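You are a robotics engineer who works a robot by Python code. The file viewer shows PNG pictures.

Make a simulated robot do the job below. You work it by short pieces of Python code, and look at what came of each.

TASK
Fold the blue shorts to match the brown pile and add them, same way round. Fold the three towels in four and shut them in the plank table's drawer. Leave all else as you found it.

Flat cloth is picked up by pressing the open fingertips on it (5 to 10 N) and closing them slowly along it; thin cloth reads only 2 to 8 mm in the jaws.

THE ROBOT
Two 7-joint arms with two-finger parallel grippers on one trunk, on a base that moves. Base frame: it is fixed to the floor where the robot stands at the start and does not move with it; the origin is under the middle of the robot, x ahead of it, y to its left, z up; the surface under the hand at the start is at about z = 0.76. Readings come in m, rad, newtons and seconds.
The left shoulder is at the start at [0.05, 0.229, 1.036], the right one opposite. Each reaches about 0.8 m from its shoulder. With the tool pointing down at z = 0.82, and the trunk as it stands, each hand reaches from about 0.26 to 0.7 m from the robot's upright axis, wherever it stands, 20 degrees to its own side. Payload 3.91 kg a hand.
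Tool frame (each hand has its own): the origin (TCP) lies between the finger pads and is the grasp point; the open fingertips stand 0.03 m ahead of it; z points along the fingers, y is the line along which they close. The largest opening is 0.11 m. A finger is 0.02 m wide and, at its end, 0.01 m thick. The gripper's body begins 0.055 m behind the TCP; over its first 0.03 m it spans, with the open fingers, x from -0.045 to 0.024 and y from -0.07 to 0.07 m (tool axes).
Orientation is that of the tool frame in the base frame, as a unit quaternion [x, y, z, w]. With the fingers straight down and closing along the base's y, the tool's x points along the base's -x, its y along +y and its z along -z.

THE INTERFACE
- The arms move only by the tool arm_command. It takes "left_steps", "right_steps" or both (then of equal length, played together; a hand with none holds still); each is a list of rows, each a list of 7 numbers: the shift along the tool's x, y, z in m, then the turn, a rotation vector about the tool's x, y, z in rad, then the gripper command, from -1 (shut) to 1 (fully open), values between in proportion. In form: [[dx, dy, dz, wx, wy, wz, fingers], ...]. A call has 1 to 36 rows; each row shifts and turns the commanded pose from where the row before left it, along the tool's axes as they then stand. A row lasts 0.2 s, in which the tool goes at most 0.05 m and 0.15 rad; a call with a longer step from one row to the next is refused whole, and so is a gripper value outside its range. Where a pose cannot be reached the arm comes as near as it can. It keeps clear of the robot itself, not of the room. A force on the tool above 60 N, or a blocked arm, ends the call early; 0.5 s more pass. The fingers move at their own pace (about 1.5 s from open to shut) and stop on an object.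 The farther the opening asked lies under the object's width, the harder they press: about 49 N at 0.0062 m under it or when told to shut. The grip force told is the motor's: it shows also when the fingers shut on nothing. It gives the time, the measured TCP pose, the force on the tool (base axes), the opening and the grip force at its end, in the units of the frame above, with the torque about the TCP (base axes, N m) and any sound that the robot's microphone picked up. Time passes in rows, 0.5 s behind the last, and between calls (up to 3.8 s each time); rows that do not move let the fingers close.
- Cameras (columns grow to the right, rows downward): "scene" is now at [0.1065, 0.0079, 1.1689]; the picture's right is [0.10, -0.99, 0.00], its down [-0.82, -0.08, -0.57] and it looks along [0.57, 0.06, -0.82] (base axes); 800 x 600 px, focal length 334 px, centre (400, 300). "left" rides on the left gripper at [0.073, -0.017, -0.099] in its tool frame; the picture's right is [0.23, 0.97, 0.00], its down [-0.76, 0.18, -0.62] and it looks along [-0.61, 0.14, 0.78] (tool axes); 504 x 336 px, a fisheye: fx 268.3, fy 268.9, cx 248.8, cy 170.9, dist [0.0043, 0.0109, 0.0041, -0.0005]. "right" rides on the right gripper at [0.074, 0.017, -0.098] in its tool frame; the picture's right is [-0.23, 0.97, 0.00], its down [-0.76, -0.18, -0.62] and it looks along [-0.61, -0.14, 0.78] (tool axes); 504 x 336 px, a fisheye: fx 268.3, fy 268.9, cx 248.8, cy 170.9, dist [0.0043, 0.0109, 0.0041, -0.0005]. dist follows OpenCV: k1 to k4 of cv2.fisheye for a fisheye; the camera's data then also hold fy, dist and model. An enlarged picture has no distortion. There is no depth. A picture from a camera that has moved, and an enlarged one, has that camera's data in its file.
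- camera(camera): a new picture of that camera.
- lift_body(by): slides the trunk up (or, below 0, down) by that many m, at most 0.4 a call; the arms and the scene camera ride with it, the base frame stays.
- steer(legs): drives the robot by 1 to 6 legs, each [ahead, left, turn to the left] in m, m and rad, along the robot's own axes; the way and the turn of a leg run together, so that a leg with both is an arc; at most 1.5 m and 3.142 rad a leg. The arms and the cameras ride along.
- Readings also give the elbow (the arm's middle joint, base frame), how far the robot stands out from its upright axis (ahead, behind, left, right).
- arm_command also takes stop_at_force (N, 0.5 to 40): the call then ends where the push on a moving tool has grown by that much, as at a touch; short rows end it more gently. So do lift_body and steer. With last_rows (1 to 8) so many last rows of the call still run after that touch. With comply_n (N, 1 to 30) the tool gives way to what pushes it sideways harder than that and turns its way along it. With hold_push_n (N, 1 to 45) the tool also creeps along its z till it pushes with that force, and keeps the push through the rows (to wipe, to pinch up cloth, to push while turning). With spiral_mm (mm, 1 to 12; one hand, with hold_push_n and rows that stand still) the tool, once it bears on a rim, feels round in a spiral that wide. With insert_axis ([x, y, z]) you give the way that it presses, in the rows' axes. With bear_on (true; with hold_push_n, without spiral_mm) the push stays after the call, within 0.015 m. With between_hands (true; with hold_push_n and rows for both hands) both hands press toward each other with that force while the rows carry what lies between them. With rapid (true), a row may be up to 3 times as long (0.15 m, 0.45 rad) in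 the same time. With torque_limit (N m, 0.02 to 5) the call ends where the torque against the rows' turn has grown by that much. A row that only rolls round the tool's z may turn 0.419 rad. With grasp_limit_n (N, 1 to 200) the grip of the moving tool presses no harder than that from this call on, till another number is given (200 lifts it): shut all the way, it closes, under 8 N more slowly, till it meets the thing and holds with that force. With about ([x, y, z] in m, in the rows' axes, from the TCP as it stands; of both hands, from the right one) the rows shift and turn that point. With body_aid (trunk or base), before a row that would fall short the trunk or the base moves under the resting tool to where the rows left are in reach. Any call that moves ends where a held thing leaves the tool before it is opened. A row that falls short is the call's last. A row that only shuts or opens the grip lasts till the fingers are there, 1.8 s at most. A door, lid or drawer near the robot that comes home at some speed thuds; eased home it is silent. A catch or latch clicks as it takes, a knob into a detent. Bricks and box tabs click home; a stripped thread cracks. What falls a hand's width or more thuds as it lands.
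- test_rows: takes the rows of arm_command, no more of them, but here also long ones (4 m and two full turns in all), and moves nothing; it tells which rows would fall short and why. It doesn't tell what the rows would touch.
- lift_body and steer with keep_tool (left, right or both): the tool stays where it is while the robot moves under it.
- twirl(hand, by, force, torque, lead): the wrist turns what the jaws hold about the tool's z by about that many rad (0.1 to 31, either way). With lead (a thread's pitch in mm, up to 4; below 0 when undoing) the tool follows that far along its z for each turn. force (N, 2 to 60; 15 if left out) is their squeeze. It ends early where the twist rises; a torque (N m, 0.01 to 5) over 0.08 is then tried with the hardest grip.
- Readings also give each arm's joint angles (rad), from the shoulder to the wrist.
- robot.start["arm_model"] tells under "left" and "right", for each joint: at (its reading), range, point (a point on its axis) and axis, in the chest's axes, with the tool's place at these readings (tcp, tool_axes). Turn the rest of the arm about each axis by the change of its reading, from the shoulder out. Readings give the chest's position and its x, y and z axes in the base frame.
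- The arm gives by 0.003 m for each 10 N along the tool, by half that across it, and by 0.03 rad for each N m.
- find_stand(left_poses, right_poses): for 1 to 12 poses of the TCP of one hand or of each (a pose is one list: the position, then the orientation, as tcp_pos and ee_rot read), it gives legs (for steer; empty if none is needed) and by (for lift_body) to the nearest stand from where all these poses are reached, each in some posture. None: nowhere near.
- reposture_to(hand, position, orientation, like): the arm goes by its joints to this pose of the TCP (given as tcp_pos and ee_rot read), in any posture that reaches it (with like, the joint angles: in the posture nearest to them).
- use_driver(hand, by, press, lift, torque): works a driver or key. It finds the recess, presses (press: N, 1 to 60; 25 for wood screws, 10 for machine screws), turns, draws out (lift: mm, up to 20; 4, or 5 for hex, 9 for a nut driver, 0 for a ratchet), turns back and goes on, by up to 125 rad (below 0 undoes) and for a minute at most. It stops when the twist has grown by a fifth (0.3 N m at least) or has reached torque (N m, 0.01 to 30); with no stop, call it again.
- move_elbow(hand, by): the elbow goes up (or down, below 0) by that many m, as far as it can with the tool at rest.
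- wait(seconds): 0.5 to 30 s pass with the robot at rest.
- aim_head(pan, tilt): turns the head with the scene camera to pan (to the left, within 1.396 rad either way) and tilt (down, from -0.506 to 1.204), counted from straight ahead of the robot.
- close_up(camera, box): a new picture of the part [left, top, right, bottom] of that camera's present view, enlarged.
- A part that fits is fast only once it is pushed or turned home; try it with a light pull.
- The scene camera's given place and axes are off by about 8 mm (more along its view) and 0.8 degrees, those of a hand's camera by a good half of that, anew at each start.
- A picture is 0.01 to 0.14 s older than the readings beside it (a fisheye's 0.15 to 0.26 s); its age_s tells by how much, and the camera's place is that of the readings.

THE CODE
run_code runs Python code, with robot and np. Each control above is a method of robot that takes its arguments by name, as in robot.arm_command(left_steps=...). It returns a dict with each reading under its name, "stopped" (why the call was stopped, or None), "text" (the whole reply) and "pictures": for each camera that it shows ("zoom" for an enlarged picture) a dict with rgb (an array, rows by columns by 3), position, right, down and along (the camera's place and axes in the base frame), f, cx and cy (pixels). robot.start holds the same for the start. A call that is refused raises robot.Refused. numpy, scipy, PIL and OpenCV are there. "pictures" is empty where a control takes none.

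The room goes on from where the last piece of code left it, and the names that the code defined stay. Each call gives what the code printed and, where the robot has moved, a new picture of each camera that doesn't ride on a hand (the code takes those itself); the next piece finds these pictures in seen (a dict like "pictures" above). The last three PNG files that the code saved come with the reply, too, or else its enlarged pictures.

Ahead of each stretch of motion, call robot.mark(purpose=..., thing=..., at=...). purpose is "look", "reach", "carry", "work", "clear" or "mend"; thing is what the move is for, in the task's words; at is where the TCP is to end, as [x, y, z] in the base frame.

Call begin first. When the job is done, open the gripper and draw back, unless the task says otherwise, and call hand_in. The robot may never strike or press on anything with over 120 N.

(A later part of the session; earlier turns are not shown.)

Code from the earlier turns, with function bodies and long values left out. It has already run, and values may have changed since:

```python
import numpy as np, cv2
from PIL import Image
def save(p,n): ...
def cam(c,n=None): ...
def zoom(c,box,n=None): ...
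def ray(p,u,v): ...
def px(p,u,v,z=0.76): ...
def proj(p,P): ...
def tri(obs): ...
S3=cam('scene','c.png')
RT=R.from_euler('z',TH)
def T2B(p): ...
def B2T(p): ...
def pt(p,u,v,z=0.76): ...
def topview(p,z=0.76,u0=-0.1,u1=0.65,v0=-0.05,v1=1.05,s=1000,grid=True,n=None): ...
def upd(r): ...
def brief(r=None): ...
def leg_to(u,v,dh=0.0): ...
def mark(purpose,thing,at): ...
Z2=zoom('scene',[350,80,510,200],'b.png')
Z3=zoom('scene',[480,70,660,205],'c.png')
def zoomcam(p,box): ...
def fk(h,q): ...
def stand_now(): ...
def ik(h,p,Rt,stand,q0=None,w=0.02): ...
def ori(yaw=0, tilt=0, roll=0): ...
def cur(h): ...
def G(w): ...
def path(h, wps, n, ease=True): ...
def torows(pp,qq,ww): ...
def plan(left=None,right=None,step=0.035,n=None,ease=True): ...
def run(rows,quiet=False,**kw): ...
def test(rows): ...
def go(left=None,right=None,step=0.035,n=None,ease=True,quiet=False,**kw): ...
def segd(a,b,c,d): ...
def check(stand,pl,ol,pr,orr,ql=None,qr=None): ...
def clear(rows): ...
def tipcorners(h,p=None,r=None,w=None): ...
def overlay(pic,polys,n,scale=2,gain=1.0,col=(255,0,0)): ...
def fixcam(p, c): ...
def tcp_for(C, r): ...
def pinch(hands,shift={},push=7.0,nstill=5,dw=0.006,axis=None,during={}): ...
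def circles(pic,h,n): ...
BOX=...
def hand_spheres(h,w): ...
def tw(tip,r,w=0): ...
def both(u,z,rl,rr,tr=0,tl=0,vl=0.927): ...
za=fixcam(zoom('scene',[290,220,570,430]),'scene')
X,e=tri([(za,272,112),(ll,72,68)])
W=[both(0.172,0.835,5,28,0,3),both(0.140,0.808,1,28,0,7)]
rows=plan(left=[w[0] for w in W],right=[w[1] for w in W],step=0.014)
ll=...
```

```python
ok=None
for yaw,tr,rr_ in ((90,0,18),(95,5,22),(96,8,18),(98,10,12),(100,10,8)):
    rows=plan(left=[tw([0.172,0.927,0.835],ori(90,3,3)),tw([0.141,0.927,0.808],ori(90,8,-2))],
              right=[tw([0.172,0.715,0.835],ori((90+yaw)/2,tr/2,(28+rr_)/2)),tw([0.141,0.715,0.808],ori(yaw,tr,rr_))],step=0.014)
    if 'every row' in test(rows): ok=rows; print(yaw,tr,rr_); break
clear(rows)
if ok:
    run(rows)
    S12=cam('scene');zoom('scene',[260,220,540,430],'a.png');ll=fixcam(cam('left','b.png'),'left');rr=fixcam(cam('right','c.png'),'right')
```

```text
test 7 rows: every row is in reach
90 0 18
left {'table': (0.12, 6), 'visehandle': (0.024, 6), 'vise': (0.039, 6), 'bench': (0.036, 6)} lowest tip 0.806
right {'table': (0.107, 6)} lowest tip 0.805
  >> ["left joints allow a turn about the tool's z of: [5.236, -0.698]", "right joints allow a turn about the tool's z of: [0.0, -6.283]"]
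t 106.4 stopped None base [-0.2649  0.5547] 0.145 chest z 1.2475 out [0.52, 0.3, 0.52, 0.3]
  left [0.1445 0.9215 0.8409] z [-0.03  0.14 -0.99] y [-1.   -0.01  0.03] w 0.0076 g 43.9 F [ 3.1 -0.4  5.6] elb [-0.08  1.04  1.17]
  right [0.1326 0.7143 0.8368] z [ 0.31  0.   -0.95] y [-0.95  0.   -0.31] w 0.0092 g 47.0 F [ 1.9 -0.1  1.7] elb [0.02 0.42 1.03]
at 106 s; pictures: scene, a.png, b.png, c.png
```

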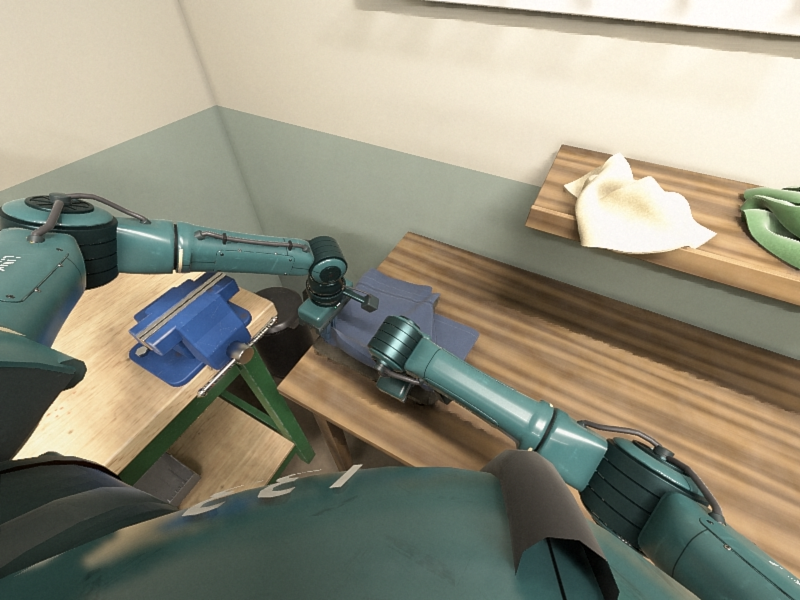

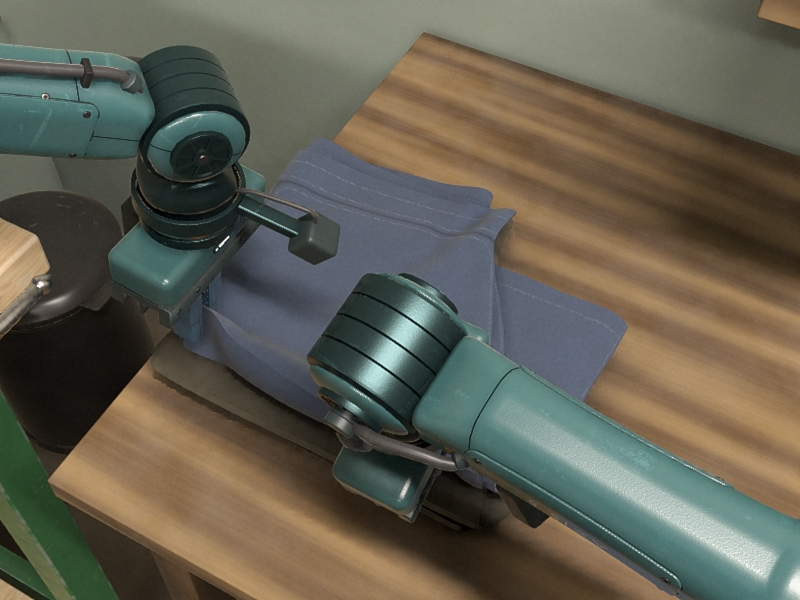

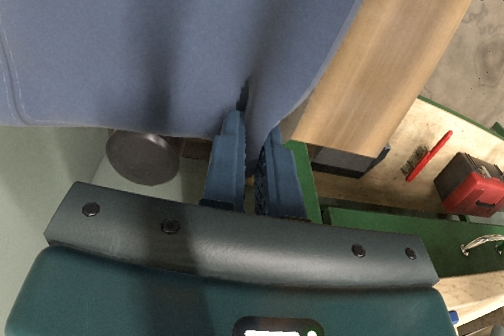

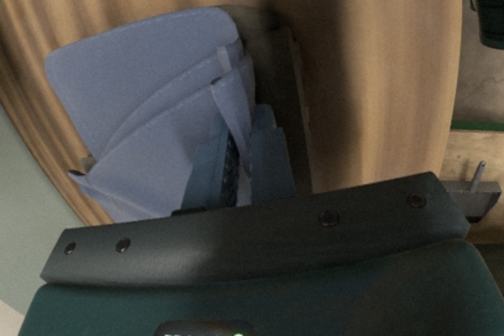

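```python
mark('clear','blue shorts on brown pile',[0.15,0.70,0.98])
pl,rl=cur('left');pr,rr_=cur('right')
r1=plan(left=[(pl+[-0.003,0,0.009],rl,0.03),(pl+[-0.003,-0.004,0.025],rl,0.05),(pl+[0.0,-0.012,0.06],rl,0.055)],
        right=[(pr+[-0.008,0,0.006],rr_,0.03),(pr+[-0.016,-0.004,0.02],rr_,0.05),(pr+[-0.018,-0.012,0.058],rr_,0.055)],n=8,ease=False)
clear(r1)
if 'every row' in test(r1):
    run(r1)
    r2=plan(left=[([0.15,0.86,0.95],ori(75,0),0.06),([0.14,0.72,1.02],ori(45,0),0.06)],
            right=[([0.13,0.60,0.93],ori(105,0,8),0.06),([0.14,0.36,1.0],ori(140,0),0.06)],step=0.04)
    clear(r2)
    if 'every row' in test(r2): run(r2)
    S13=cam('scene');Zp=zoom('scene',[290,240,530,420],'a.png')
    topview(fixcam(Zp,'scene'),z=0.80,u0=0.03,u1=0.47,v0=0.58,v1=1.02,s=1600,n='b.png');
```

```text
left {'table': (0.13, 0), 'visehandle': (0.021, 4), 'vise': (0.039, 0), 'bench': (0.039, 0)} lowest tip 0.817
right {'table': (0.112, 0)} lowest tip 0.806
test 8 rows: every row is in reach
  >> ["left joints allow a turn about the tool's z of: [5.236, -0.698]", "right joints allow a turn about the tool's z of: [0.0, -6.283]"]
t 108.3 stopped None base [-0.2649  0.5546] 0.147 chest z 1.247 out [0.51, 0.3, 0.53, 0.3]
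  left [0.1418 0.9107 0.8982] z [-0.03  0.13 -0.99] y [-1.   -0.01  0.03] w 0.0554 g 0.0 F [-0.1  0.4 -0.1] elb [-0.08  1.05  1.19]
  right [0.1141 0.7018 0.8946] z [ 0.31  0.   -0.95] y [-0.95  0.   -0.31] w 0.055 g 0.1 F [ 0.7 -0.6  0.1] elb [0.02 0.41 1.02]
left {'shelf': (0.137, 8), 'visehandle': (0.025, 0), 'vise': (0.054, 0), 'bench': (0.092, 0)} lowest tip 0.878
right {'shelf': (0.1, 8)} lowest tip 0.865
test 9 rows: every row is in reach
  >> ["left joints allow a turn about the tool's z of: [4.887, -1.047]", "right joints allow a turn about the tool's z of: [1.222, -4.887]"]
t 110.7 stopped None base [-0.2649  0.5546] 0.147 chest z 1.2473 out [0.47, 0.3, 0.44, 0.56]
  left [0.1406 0.7195 1.0193] z [-0.01  0.01 -1.  ] y [-0.7   0.71  0.01] w 0.0583 g 0.1 F [ 0.2 -0.  -0.2] elb [-0.    0.98  1.23]
  right [0.1399 0.3609 1.0014] z [ 0.  0. -1.] y [-0.64 -0.77 -0.  ] w 0.0611 g 0.0 F [-0.1 -0.4 -0.3] elb [-0.    0.1   1.15]
at 111 s; pictures: scene, a.png, b.png
```

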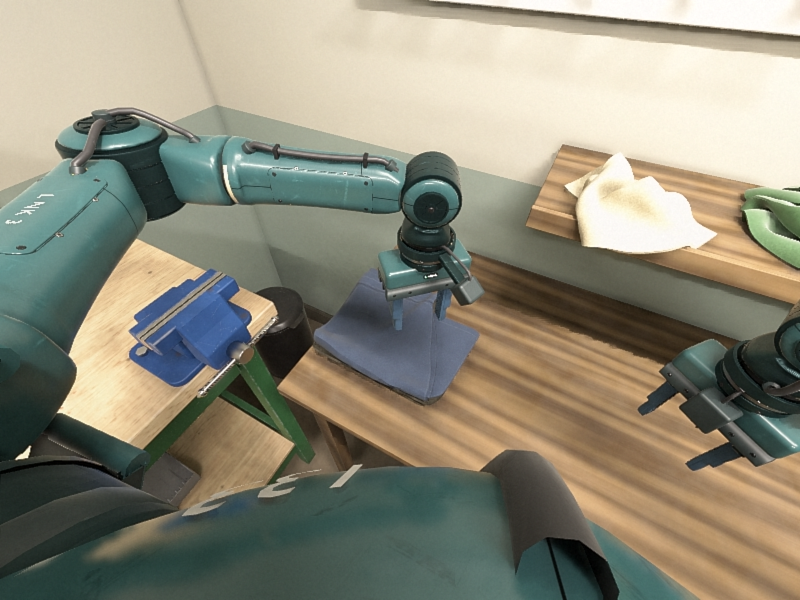

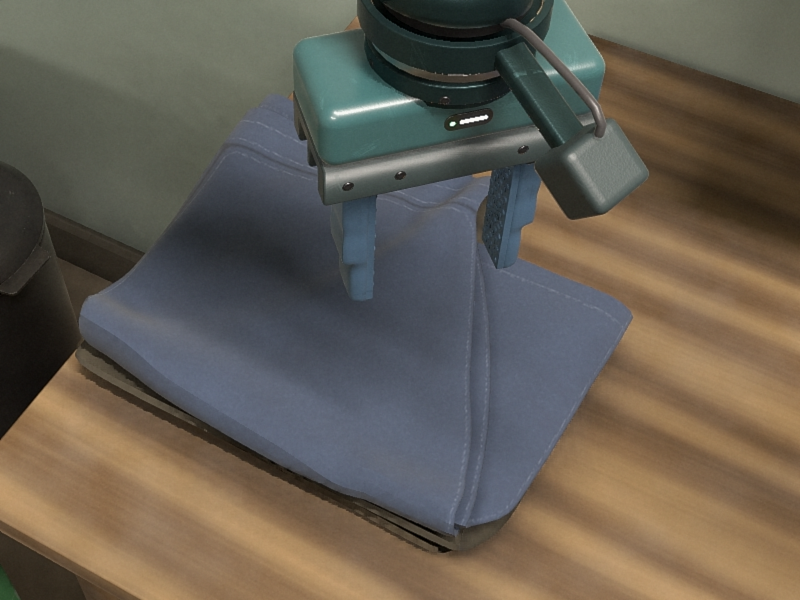

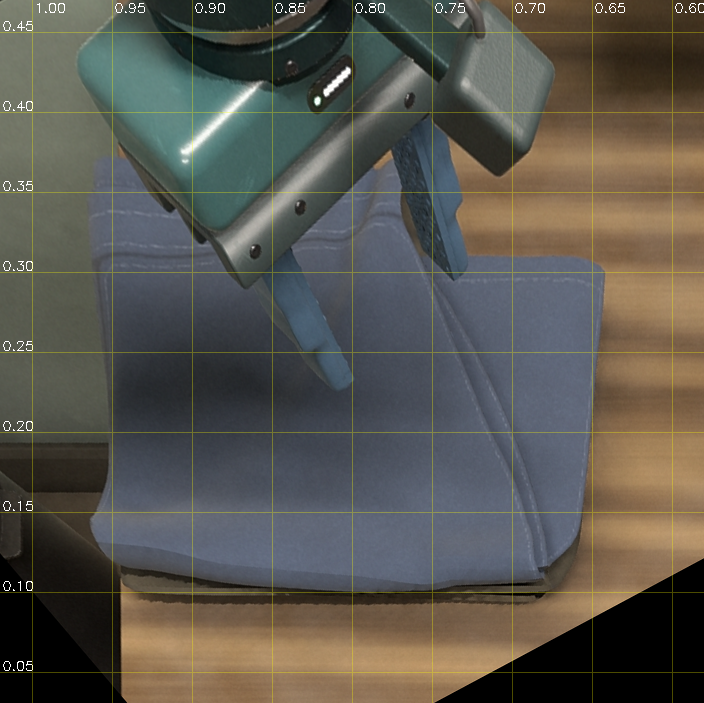

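```python
mark('look','towels on the shelf',[0.14,0.72,1.02])
Zc1=fixcam(zoom('scene',[550,135,730,270],'a.png'),'scene')
brief(robot.aim_head(pan=-0.5,tilt=0.6))
S14=fixcam(cam('scene'),'scene')
```

```text
t 112.3 stopped None base [-0.2649  0.5546] 0.147 chest z 1.2473 out [0.48, 0.3, 0.44, 0.56]
  left [0.1406 0.7195 1.0191] z [-0.01  0.01 -1.  ] y [-0.71  0.71  0.01] w 0.0583 g 0.0 F [ 0.   0.  -0.2] elb [-0.    0.98  1.23]
  right [0.14   0.3608 1.0013] z [ 0.  0. -1.] y [-0.64 -0.76 -0.  ] w 0.0611 g 0.1 F [-0.3 -0.3 -0.4] elb [-0.    0.1   1.15]
at 112 s; pictures: scene, a.png
```

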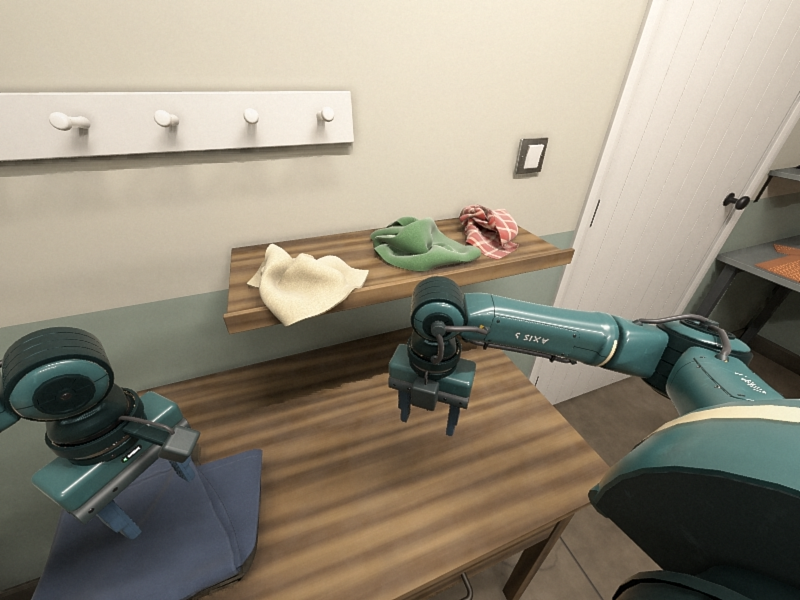

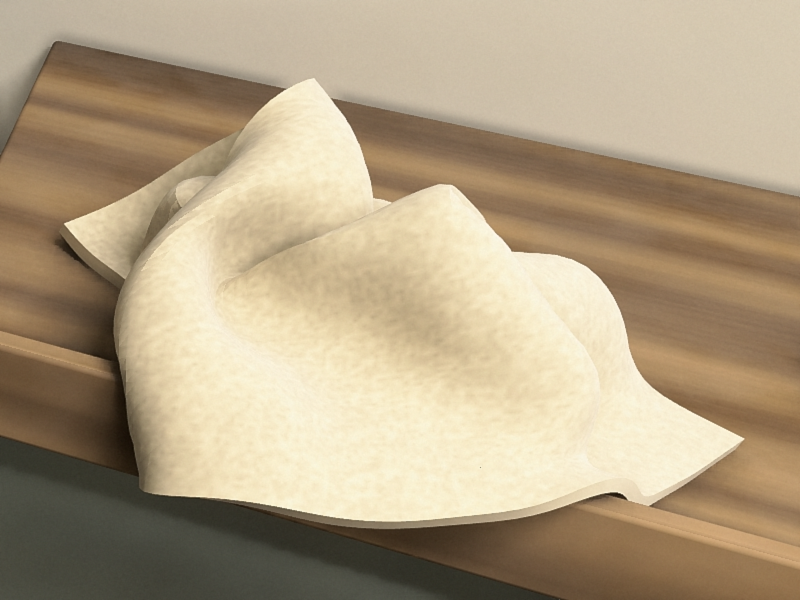

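```python
Zc2=fixcam(zoom('scene',[240,230,380,335],'a.png'),'scene')
Zg2=fixcam(zoom('scene',[360,190,494,290],'b.png'),'scene')
Zr2=fixcam(zoom('scene',[425,185,558,285],'c.png'),'scene')
Z2f=fixcam(Z2,'scene'); Z3g=fixcam(Z3,'scene'); Zc0=fixcam(zoomcam(S3,[210,170,350,275]),'scene'); Zg0=fixcam(zoomcam(S3,[340,165,520,300]),'scene')
for n,o in dict(right=[(Zc1,744,439),(Z2f,671,355),(Zc0,697,412)],frontleft=[(Zc1,143,490),(Z2f,180,486),(Zc0,101,484)],left=[(Zc1,63,224),(Z2f,105,279)],peak1=[(Zc1,314,79),(Z2f,252,97),(Zc0,270,209)],peak2=[(Zc1,447,185),(Z2f,357,164),(Zc0,322,226)],hump=[(Zc1,622,480),(Z2f,543,391),(Zc0,490,394)],shelfBL=[(Zc1,55,42),(Z2f,117,130)]).items():
    X,e=tri(o);print(n,B2T(X),e)
```

```text
right [0.3961 0.3795 1.104 ] [0.0024, 0.0008, 0.002]
frontleft [0.2862 0.5443 1.0975] [0.0025, 0.0003, 0.0024]
left [0.4179 0.5963 1.108 ] [0.0012, 0.0012]
peak1 [0.4205 0.5403 1.1737] [0.0017, 0.0009, 0.0009]
peak2 [0.3695 0.4982 1.1714] [0.0022, 0.0012, 0.0013]
hump [0.3194 0.4272 1.1227] [0.0021, 0.0007, 0.0017]
shelfBL [0.6026 0.6283 1.0989] [0.0016, 0.0016]
at 112 s; pictures: a.png, b.png, c.png
```

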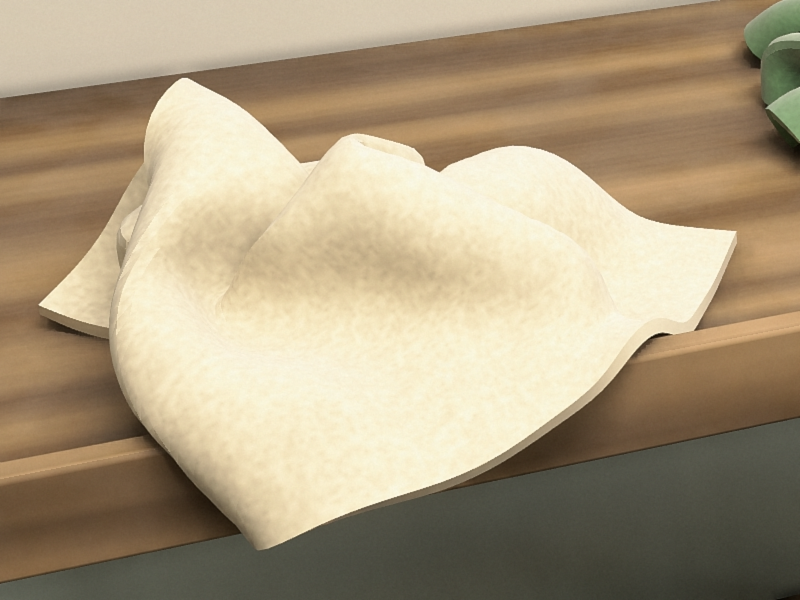

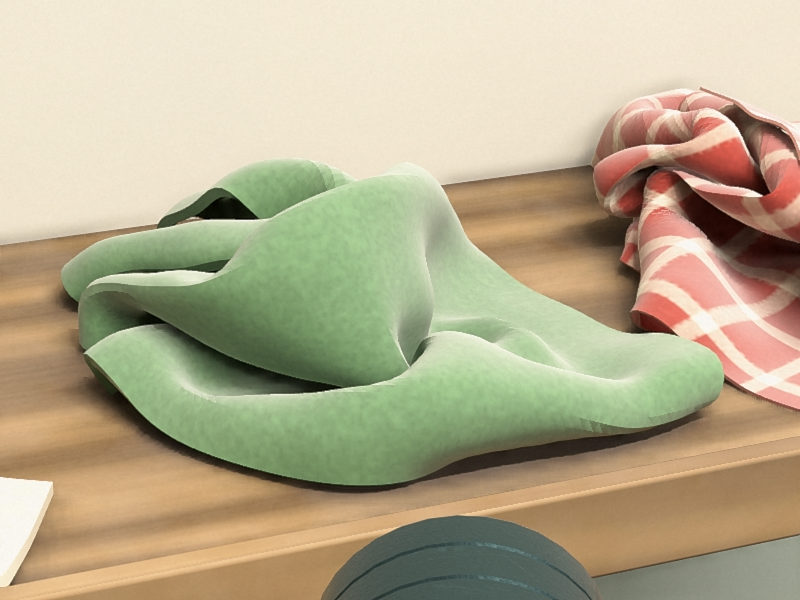

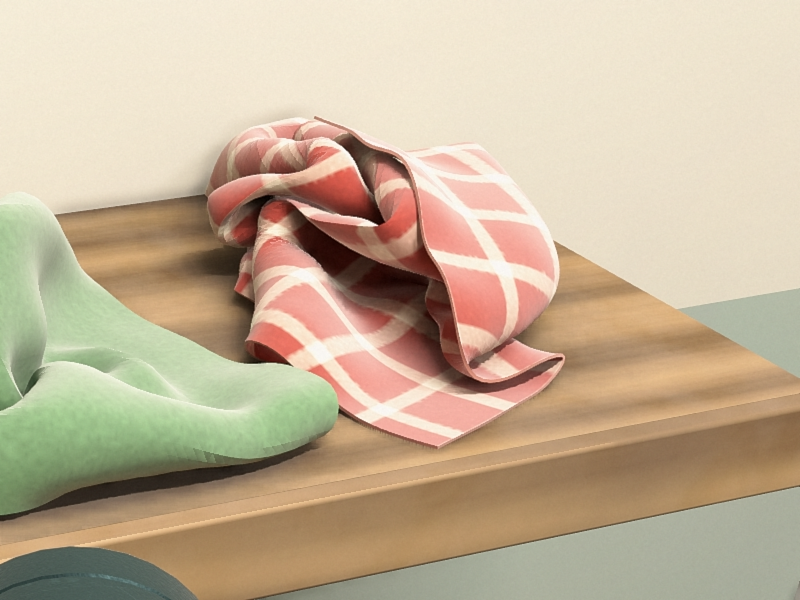

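```python
BOX['shelf']=([0.31,-0.052,1.079],[0.62,0.625,1.10]); BOX['lip']=([0.31,-0.052,1.079],[0.328,0.625,1.117]); BOX['pegs']=([0.50,0.25,1.40],[0.62,1.1,1.56])
for n,(u,v) in dict(pegR=(326,116),pegR0=(352,143),pegtop=(351,91)).items():
    o,d=ray(S14,u,v); o=B2T(o); d=RT.inv().apply(d); print(n,o+d*(0.6-o[0])/d[0])
print('A',pt(Zc1,744,439,1.104),'e2',pt(Zc1,645,380,1.108),'e1',pt(Zc1,648,497,1.104),'B',pt(Zc1,63,224,1.108),pt(Zc1,125,280,1.106),pt(Zc1,160,180,1.11))
mark('reach','cream towel corners',[0.39,0.41,1.135])
rows=plan(left=[([0.17,0.73,1.12],ori(-5,0),0.06),([0.28,0.72,1.19],ori(-60,12),0.06),([0.39,0.69,1.18],ori(-90,25),0.06)],
          right=[([0.15,0.36,1.12],ori(160,-8),0.06),([0.24,0.37,1.21],ori(180,-20),0.06),([0.355,0.39,1.20],ori(195,-25),0.06)],step=0.045)
clear(rows)
if 'every row' in test(rows):
    run(rows)
    L5=fixcam(cam('left'),'left');R5=fixcam(cam('right','b.png'),'right');ZL5=fixcam(zoom('left',[60,0,400,230],'a.png'),'left');zoom('scene',[220,200,420,350],'c.png')
```

```text
pegR [0.6    0.3958 1.3483]
pegR0 [0.6    0.3478 1.2978]
pegtop [0.6    0.3428 1.3894]
A [0.3912 0.3818 1.104 ] e2 [0.4052 0.4107 1.108 ] e1 [0.3428 0.4104 1.104 ] B [0.4153 0.5966 1.108 ] [0.3901 0.5702 1.106 ] [0.4632 0.5698 1.11  ]
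left {'shelf': (0.133, 2), 'lip': (0.133, 4), 'pegs': (0.065, 20)} lowest tip 0.998
right {'shelf': (0.101, 0), 'lip': (0.099, 0), 'pegs': (0.115, 20)} lowest tip 0.983
test 21 rows: left hand would fall short: row 20, 21 (row 20: the arm is stretched; short by 0.014 m and 0.052 rad; no clear posture reaches the last pose from here; it does with the base 0.1 m ahead and 0.0 to the left; it does with the tool turned by [-0.175, -0.436, 0.227] rad about the base axes; with body_aid the robot looks for a place from which the rows are in reach)
at 112 s; pictures: scene
```

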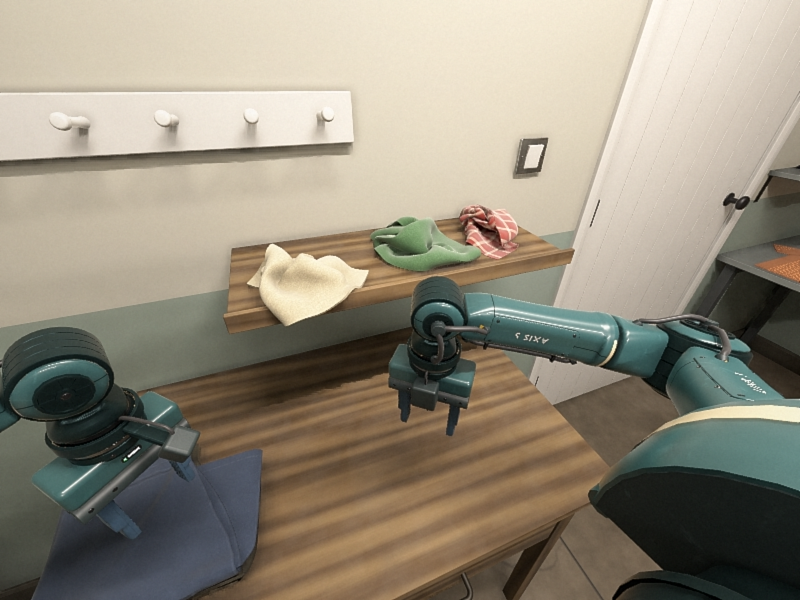

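```python
BOX['pegs']=([0.51,0.34,1.29],[0.62,1.1,1.40])
rows=plan(left=[([0.17,0.73,1.11],ori(0,0),0.06),([0.27,0.71,1.17],ori(-40,20),0.06),([0.375,0.665,1.16],ori(-58,38),0.06)],
          right=[([0.15,0.36,1.12],ori(160,-8),0.06),([0.24,0.37,1.20],ori(180,-20),0.06),([0.355,0.39,1.19],ori(195,-25),0.06)],step=0.045)
clear(rows)
if 'every row' in test(rows):
    run(rows)
    L5=fixcam(cam('left'),'left');R5=fixcam(cam('right','b.png'),'right');ZL5=fixcam(zoom('left',[80,0,400,230],'a.png'),'left');zoom('scene',[220,200,420,350],'c.png')
```

```text
left {'shelf': (0.103, 16), 'lip': (0.09, 16), 'pegs': (0.116, 16)} lowest tip 0.999
right {'shelf': (0.101, 0), 'lip': (0.099, 0), 'pegs': (0.103, 16)} lowest tip 0.986
test 17 rows: every row is in reach
  >> ["left joints allow a turn about the tool's z of: [2.443, -3.491]", "right joints allow a turn about the tool's z of: [2.443, -3.491]"]
t 116.1 stopped None base [-0.2649  0.5546] 0.147 chest z 1.2474 out [0.69, 0.3, 0.36, 0.5]
  left [0.3747 0.6648 1.1613] z [ 0.33 -0.53 -0.78] y [ 0.85  0.53 -0.  ] w 0.0583 g 0.0 F [-0.4  0.2  0.1] elb [0.05 0.89 1.25]
  right [0.356  0.3913 1.1878] z [ 0.4   0.11 -0.91] y [ 0.26 -0.96  0.  ] w 0.0611 g 0.0 F [ 0.2 -0.7  0. ] elb [0.08 0.17 1.26]
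at 116 s; pictures: scene, b.png, a.png, c.png
```

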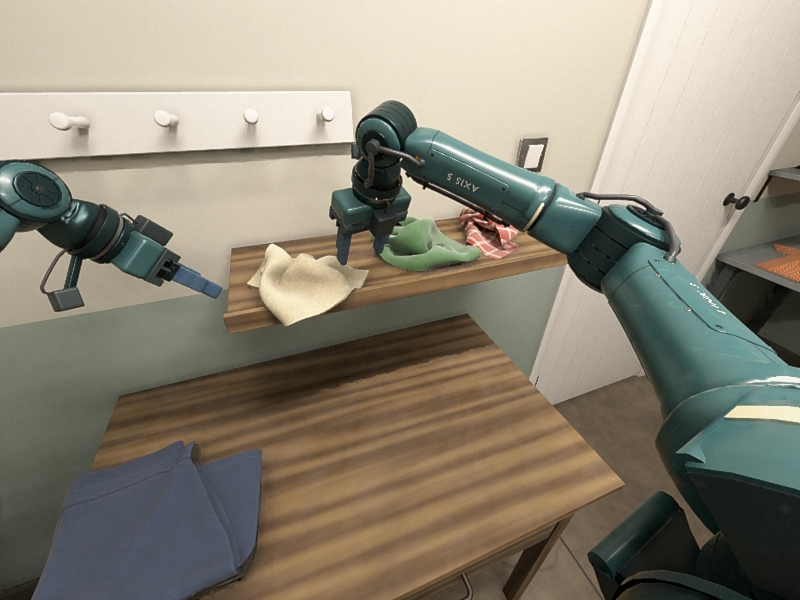

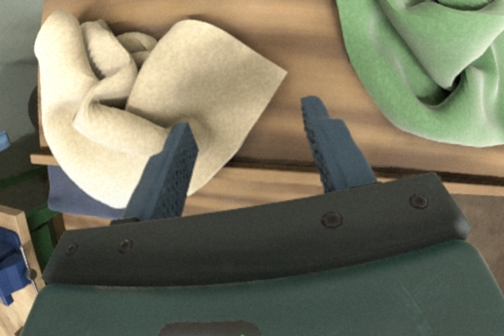

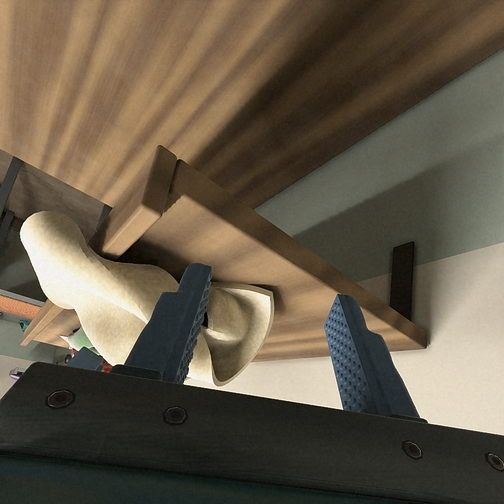

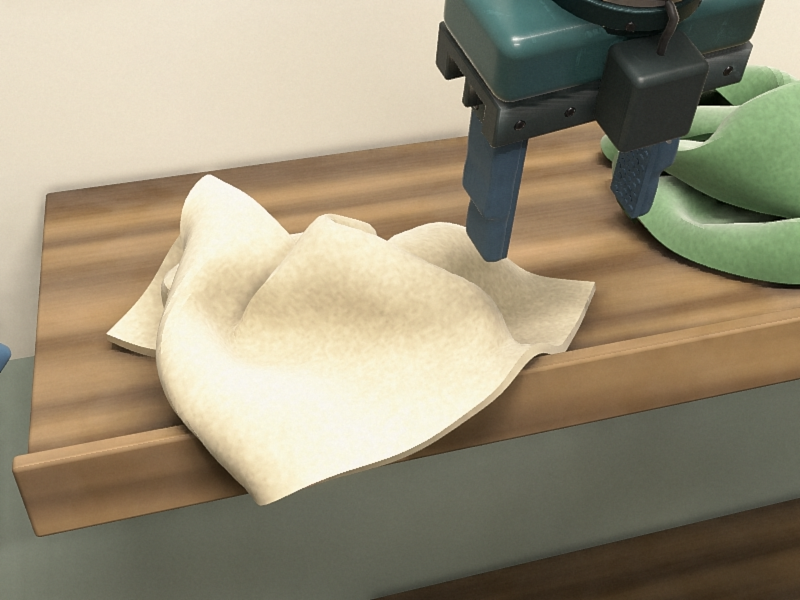

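```python
def up(p,n,s=2,flip=True,gain=1.0):
    im=cv2.resize(np.clip(p['rgb']*float(gain),0,255).astype(np.uint8),None,fx=s,fy=s,interpolation=cv2.INTER_CUBIC)
    Image.fromarray(im[::-1,::-1] if flip else im).save(n)
ZL6=fixcam(zoom('left',[90,90,290,250]),'left');up(ZL6,'a.png')
ZR6=fixcam(zoom('right',[20,0,230,210]),'right');up(ZR6,'b.png',flip=False)
print(pt(R5,287,72,1.104)); X,e=tri([(R5,287,72),(Zc1,744,439),(Zc2,737,232)]);print(B2T(X),e)
```

```text
[0.4042 0.3726 1.104 ]
[0.4056 0.3753 1.0992] [0.0032, 0.0027, 0.0035]
at 116 s; pictures: a.png, b.png
```

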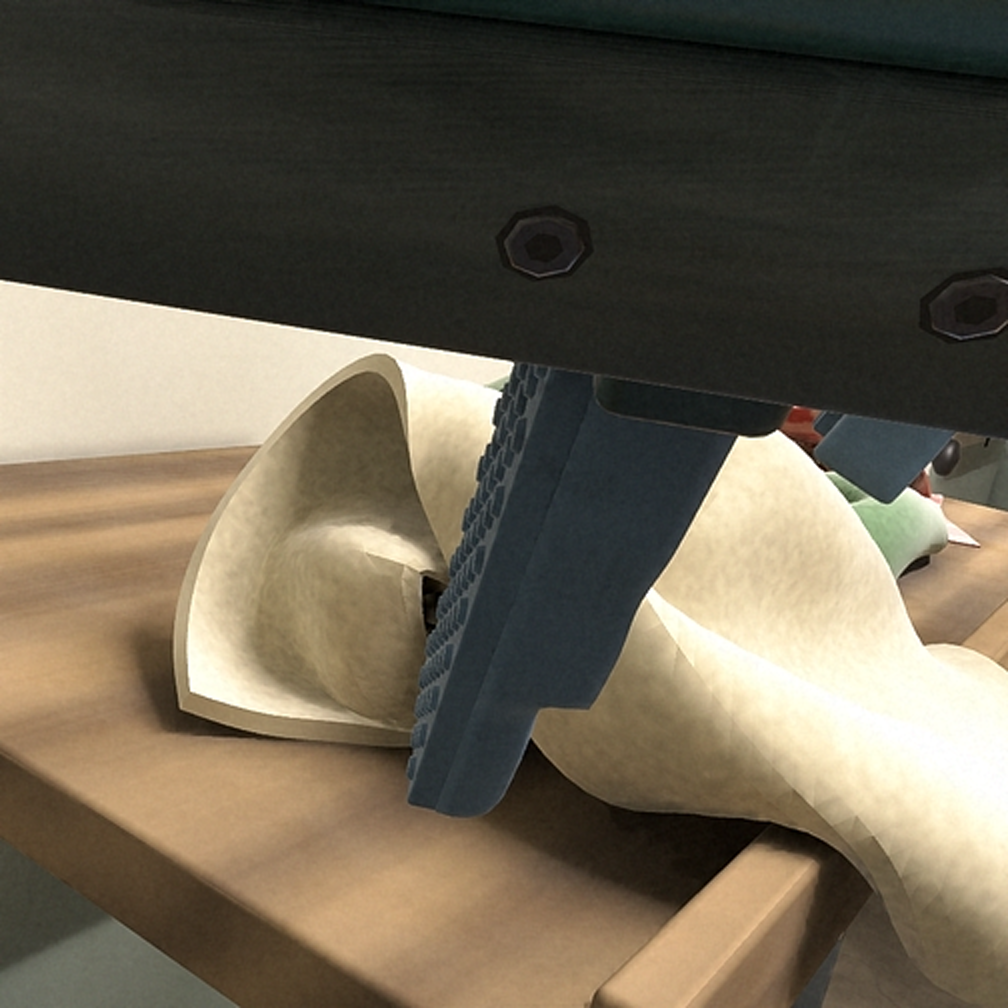

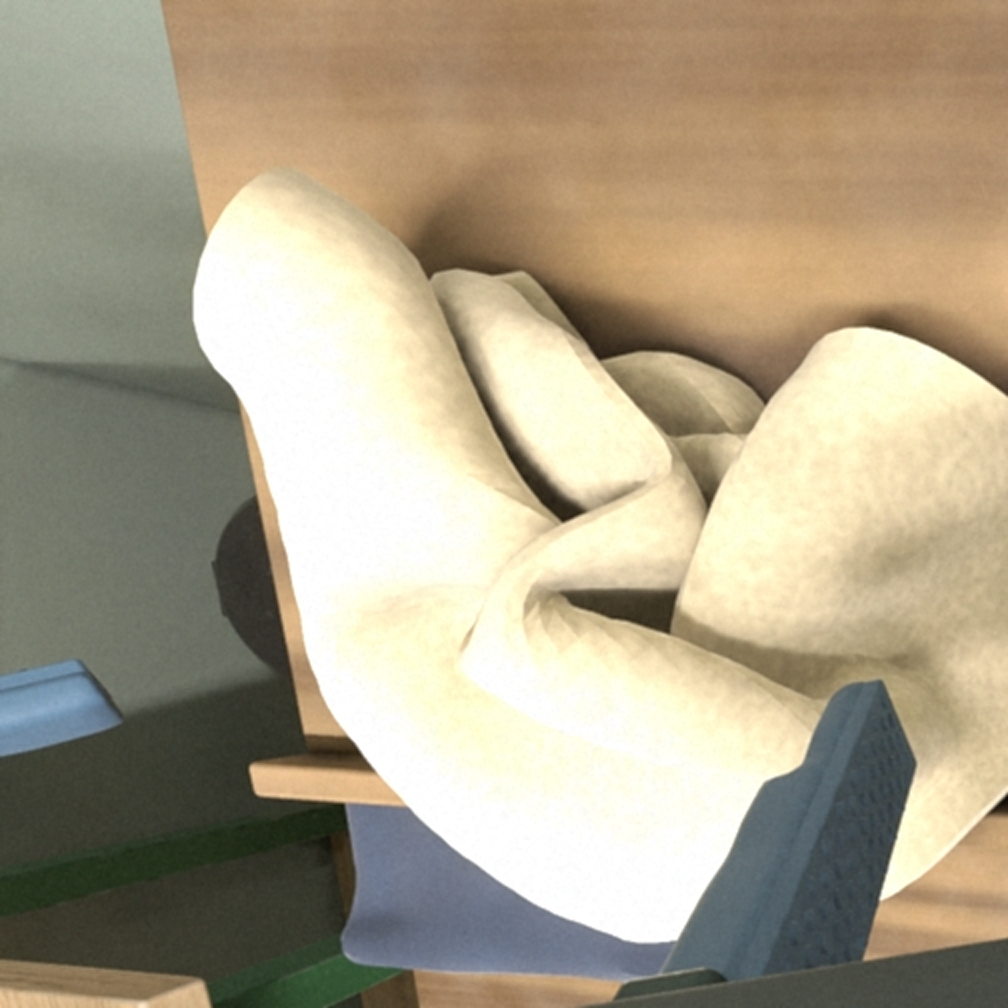

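```python
mark('reach','cream towel, corner',[0.392,0.41,1.135])
oR=ori(195,-10)
rows=plan(right=[(tcp_for([0.392,0.408,1.135],oR),oR,0.047),(tcp_for([0.392,0.408,1.113],oR),oR,0.047)],
          left=[([0.26,0.70,1.16],ori(-70,35),0.06),([0.16,0.70,1.12],ori(-85,35),0.06)],step=0.028)
clear(rows)
if 'every row' in test(rows):
    run(rows)
    overlay(fixcam(zoom('right',[130,20,370,220]),'right'),tipcorners('right'),'a.png',scale=1.5)
    zoom('scene',[290,220,410,310],'b.png')
```

```text
left {'shelf': (0.111, 0), 'lip': (0.096, 0), 'pegs': (0.13, 0)} lowest tip 1.090
right {'shelf': (0.089, 8), 'wall': (0.131, 6), 'lip': (0.077, 8), 'pegs': (0.032, 6)} lowest tip 1.113
test 9 rows: every row is in reach
  >> ["left joints allow a turn about the tool's z of: [2.443, -3.665]", "right joints allow a turn about the tool's z of: [2.618, -3.316]"]
t 118.5 stopped None base [-0.2649  0.5546] 0.147 chest z 1.2483 out [0.71, 0.3, 0.5, 0.42]
  left [0.1596 0.7003 1.12  ] z [ 0.06 -0.57 -0.82] y [1.   0.09 0.  ] w 0.0583 g 0.0 F [ 0.2  0.2 -0.1] elb [-0.05  1.02  1.21]
  right [0.3962 0.4095 1.1454] z [ 0.17  0.04 -0.98] y [ 0.26 -0.97  0.  ] w 0.0459 g 0.1 F [-0.2 -0.8  1.8] elb [0.12 0.25 1.26]
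at 119 s; pictures: scene, a.png, b.png
```

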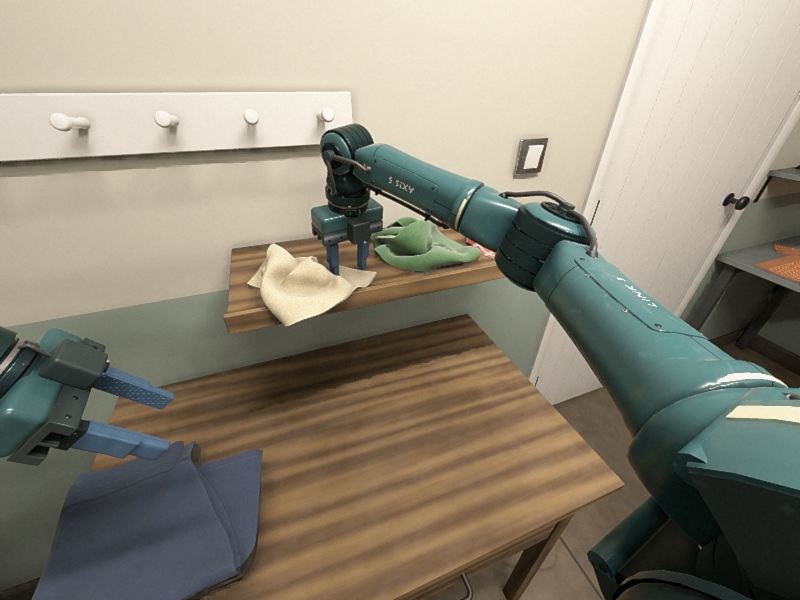

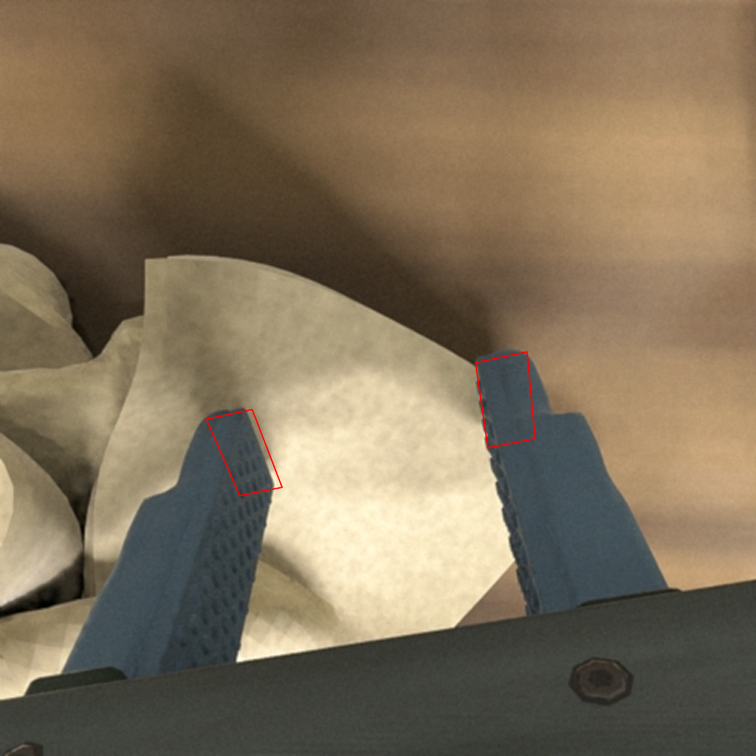

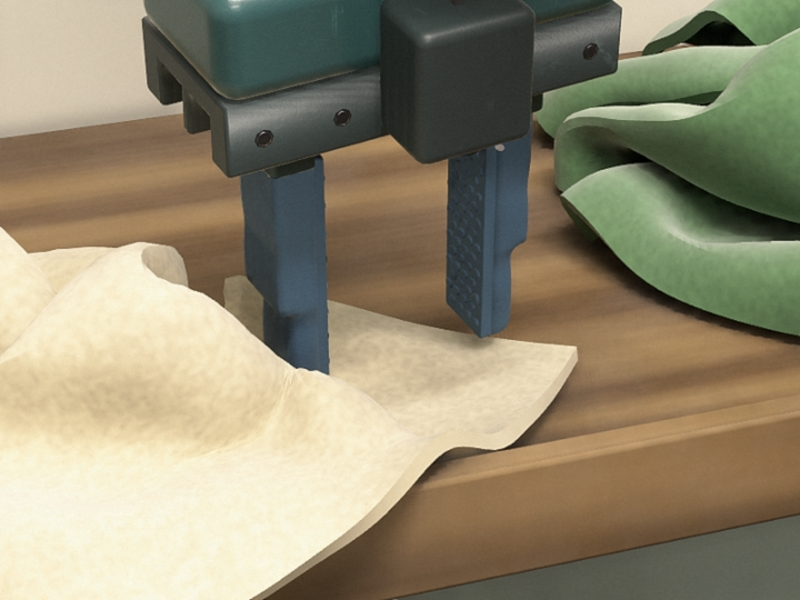

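```python
zs=fixcam(zoom('scene',[290,220,410,310]),'scene')
print(pt(zs,577,347,1.104),pt(Zc2,737,232,1.104), 'tip',pt(zs,480,336,1.114),tipcorners('right')[1])
r=pinch(['right'],shift={'right':[-0.012,-0.003,0]},push=8,nstill=5,dw=0.006)
zoom('right',[130,20,370,220],'a.png');zoom('scene',[290,220,410,310],'b.png');
```

```text
[0.3939 0.3661 1.104 ] [0.4031 0.3785 1.104 ] tip [0.392  0.3947 1.114 ] [[0.3977 0.386  1.1142]
 [0.4167 0.3911 1.1177]
 [0.4193 0.3815 1.1177]
 [0.4003 0.3764 1.1142]]
  >> ["right joints allow a turn about the tool's z of: [2.618, -3.316]"]
t 123.3 stopped None base [-0.2649  0.5546] 0.147 chest z 1.2482 out [0.7, 0.3, 0.5, 0.44]
  left [0.159  0.7004 1.1205] z [ 0.06 -0.57 -0.82] y [1.   0.09 0.  ] w 0.0583 g 0.0 F [0.1 0.  0. ] elb [-0.05  1.02  1.21]
  right [0.3829 0.4071 1.1394] z [ 0.18  0.04 -0.98] y [ 0.26 -0.97  0.  ] w 0.0037 g 48.9 F [-0.9 -0.1  7.7] elb [0.11 0.23 1.25]
at 123 s; pictures: scene, a.png, b.png
```

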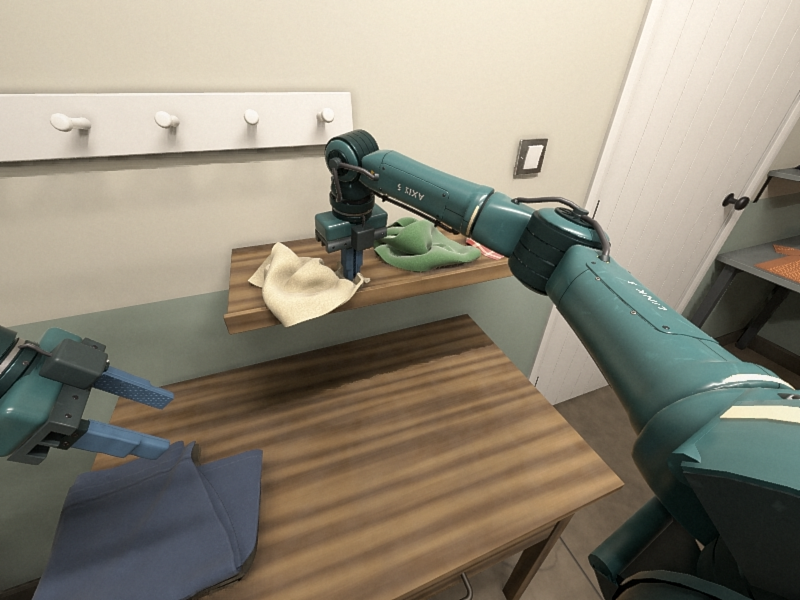

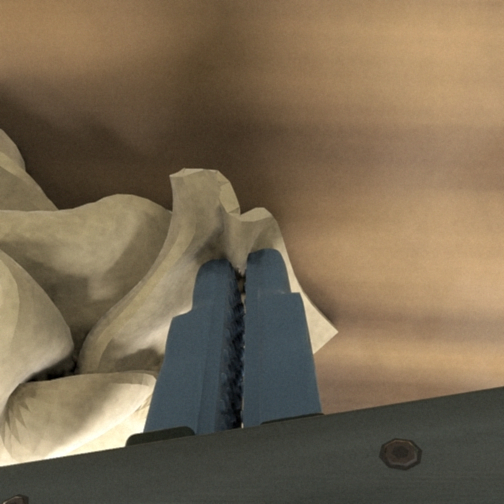

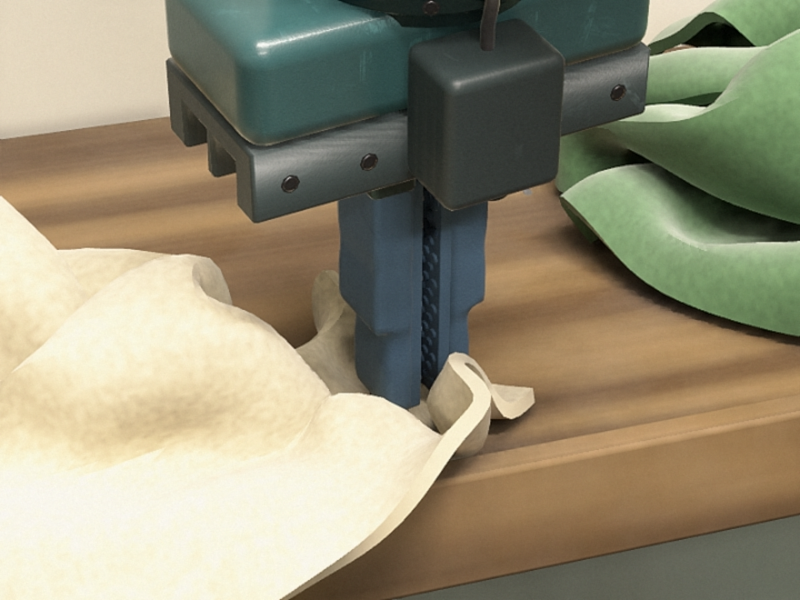

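```python
mark('carry','cream towel to the table',[0.16,0.40,1.27])
rows=plan(right=[([0.378,0.41,1.18],None,0),([0.355,0.42,1.24],ori(200,-20),0)],step=0.022)
clear(rows)
if 'every row' in test(rows):
    run(rows)
    zoom('right',[130,20,370,220],'a.png');zoom('scene',[240,180,440,330],'b.png')
```

```text
right {'shelf': (0.101, 0), 'wall': (0.147, 0), 'lip': (0.087, 0), 'pegs': (0.049, 0)} lowest tip 1.125
test 5 rows: every row is in reach
  >> ["right joints allow a turn about the tool's z of: [2.618, -3.316]"]
t 124.8 stopped None base [-0.2649  0.5546] 0.147 chest z 1.2486 out [0.65, 0.3, 0.5, 0.46]
  left [0.1599 0.7003 1.1202] z [ 0.06 -0.57 -0.82] y [1.   0.09 0.  ] w 0.0583 g 0.1 F [0.3 0.3 0.2] elb [-0.05  1.02  1.21]
  right [0.356  0.4191 1.2365] z [ 0.32  0.12 -0.94] y [ 0.34 -0.94 -0.  ] w 0.0037 g 48.8 F [ 0.2 -0.6 -0.2] elb [0.1  0.21 1.29]
at 125 s; pictures: scene, a.png, b.png
```

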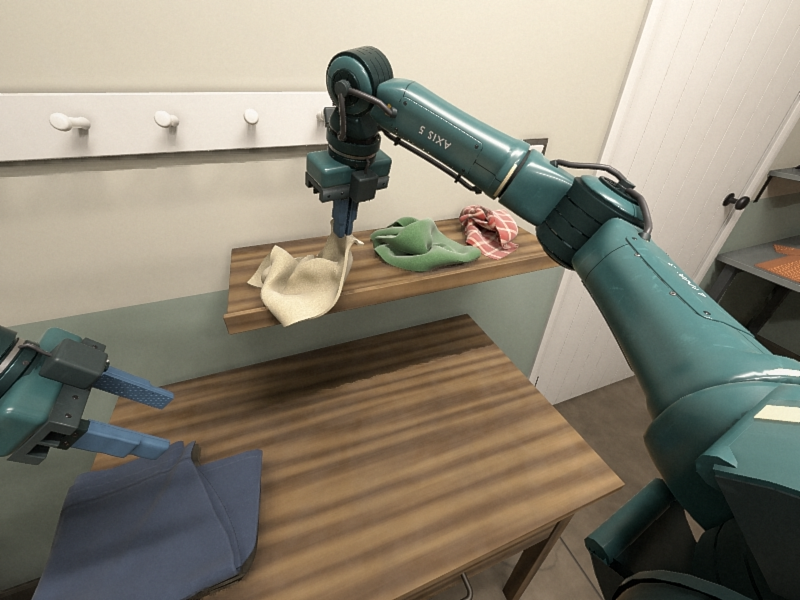

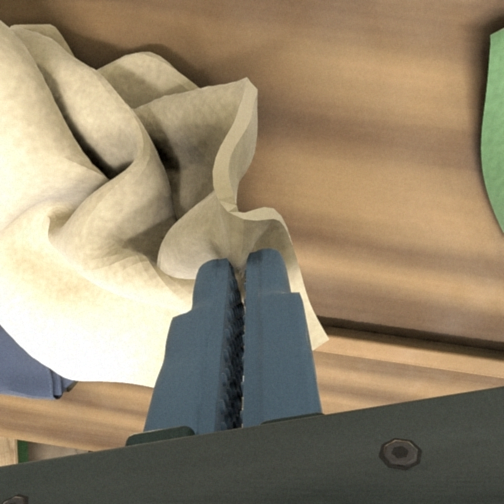

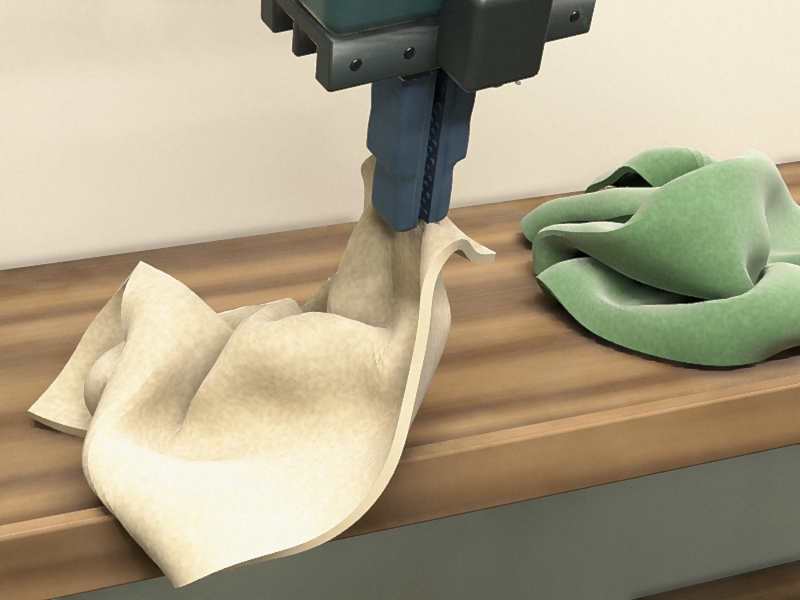

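```python
rows=plan(right=[([0.30,0.43,1.32],ori(210,-35),0),([0.16,0.42,1.34],ori(235,-48),0)],step=0.028)
clear(rows)
if 'every row' in test(rows):
    run(rows)
    brief(robot.wait(seconds=1.0))
    S15=fixcam(cam('scene'),'scene');cam('left','b.png');cam('right','c.png')
```

```text
right {'pegs': (0.104, 0)} lowest tip 1.224
test 10 rows: every row is in reach
  >> ["right joints allow a turn about the tool's z of: [2.793, -3.316]"]
t 127.5 stopped None base [-0.2649  0.5546] 0.147 chest z 1.2486 out [0.5, 0.3, 0.5, 0.57]
  left [0.1597 0.7002 1.1202] z [ 0.06 -0.57 -0.82] y [1.   0.09 0.  ] w 0.0583 g 0.0 F [-0.4  0.1  0.1] elb [-0.05  1.02  1.21]
  right [0.1597 0.4201 1.3395] z [ 0.43  0.61 -0.67] y [ 0.82 -0.58 -0.  ] w 0.0032 g 49.6 F [ 0.3 -1.1 -0.7] elb [0.01 0.09 1.27]
t 128.8 stopped None base [-0.2649  0.5546] 0.147 chest z 1.2486 out [0.5, 0.3, 0.5, 0.57]
  left [0.1598 0.7002 1.1202] z [ 0.06 -0.57 -0.82] y [1.   0.09 0.  ] w 0.0583 g 0.1 F [-0.1  0.2 -0.1] elb [-0.05  1.02  1.21]
  right [0.1604 0.4201 1.3395] z [ 0.43  0.61 -0.67] y [ 0.82 -0.58 -0.  ] w 0.0032 g 48.8 F [ 0.2 -1.  -0.8] elb [0.01 0.09 1.27]
at 131 s; pictures: scene, b.png, c.png
```

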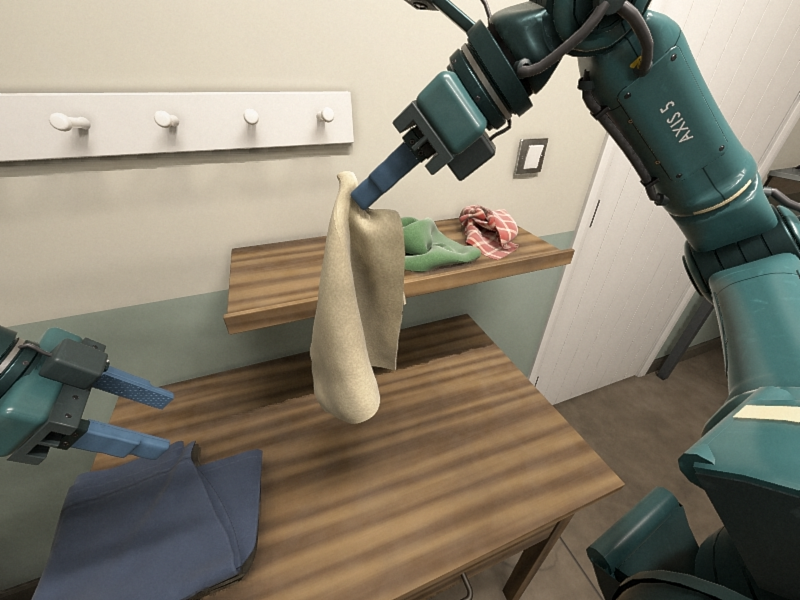

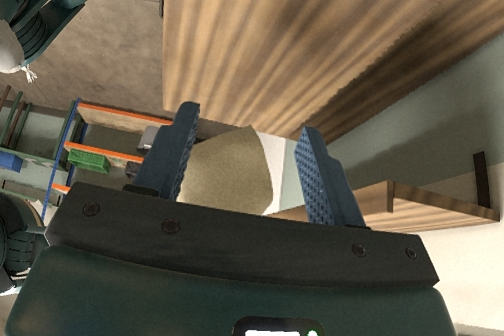

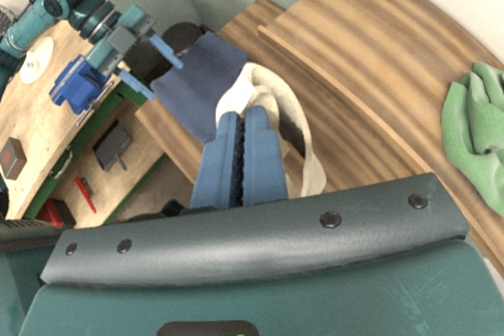

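```python
Zh=fixcam(zoom('scene',[190,160,550,430],'a.png'),'scene')
zl=fixcam(zoom('left',[160,90,310,240]),'left');up(zl,'b.png',s=1.5)
zr=fixcam(zoom('right',[190,40,360,210]),'right');up(zr,'c.png',s=1.5,flip=False)
```

```text
at 137 s; pictures: a.png, b.png, c.png
```

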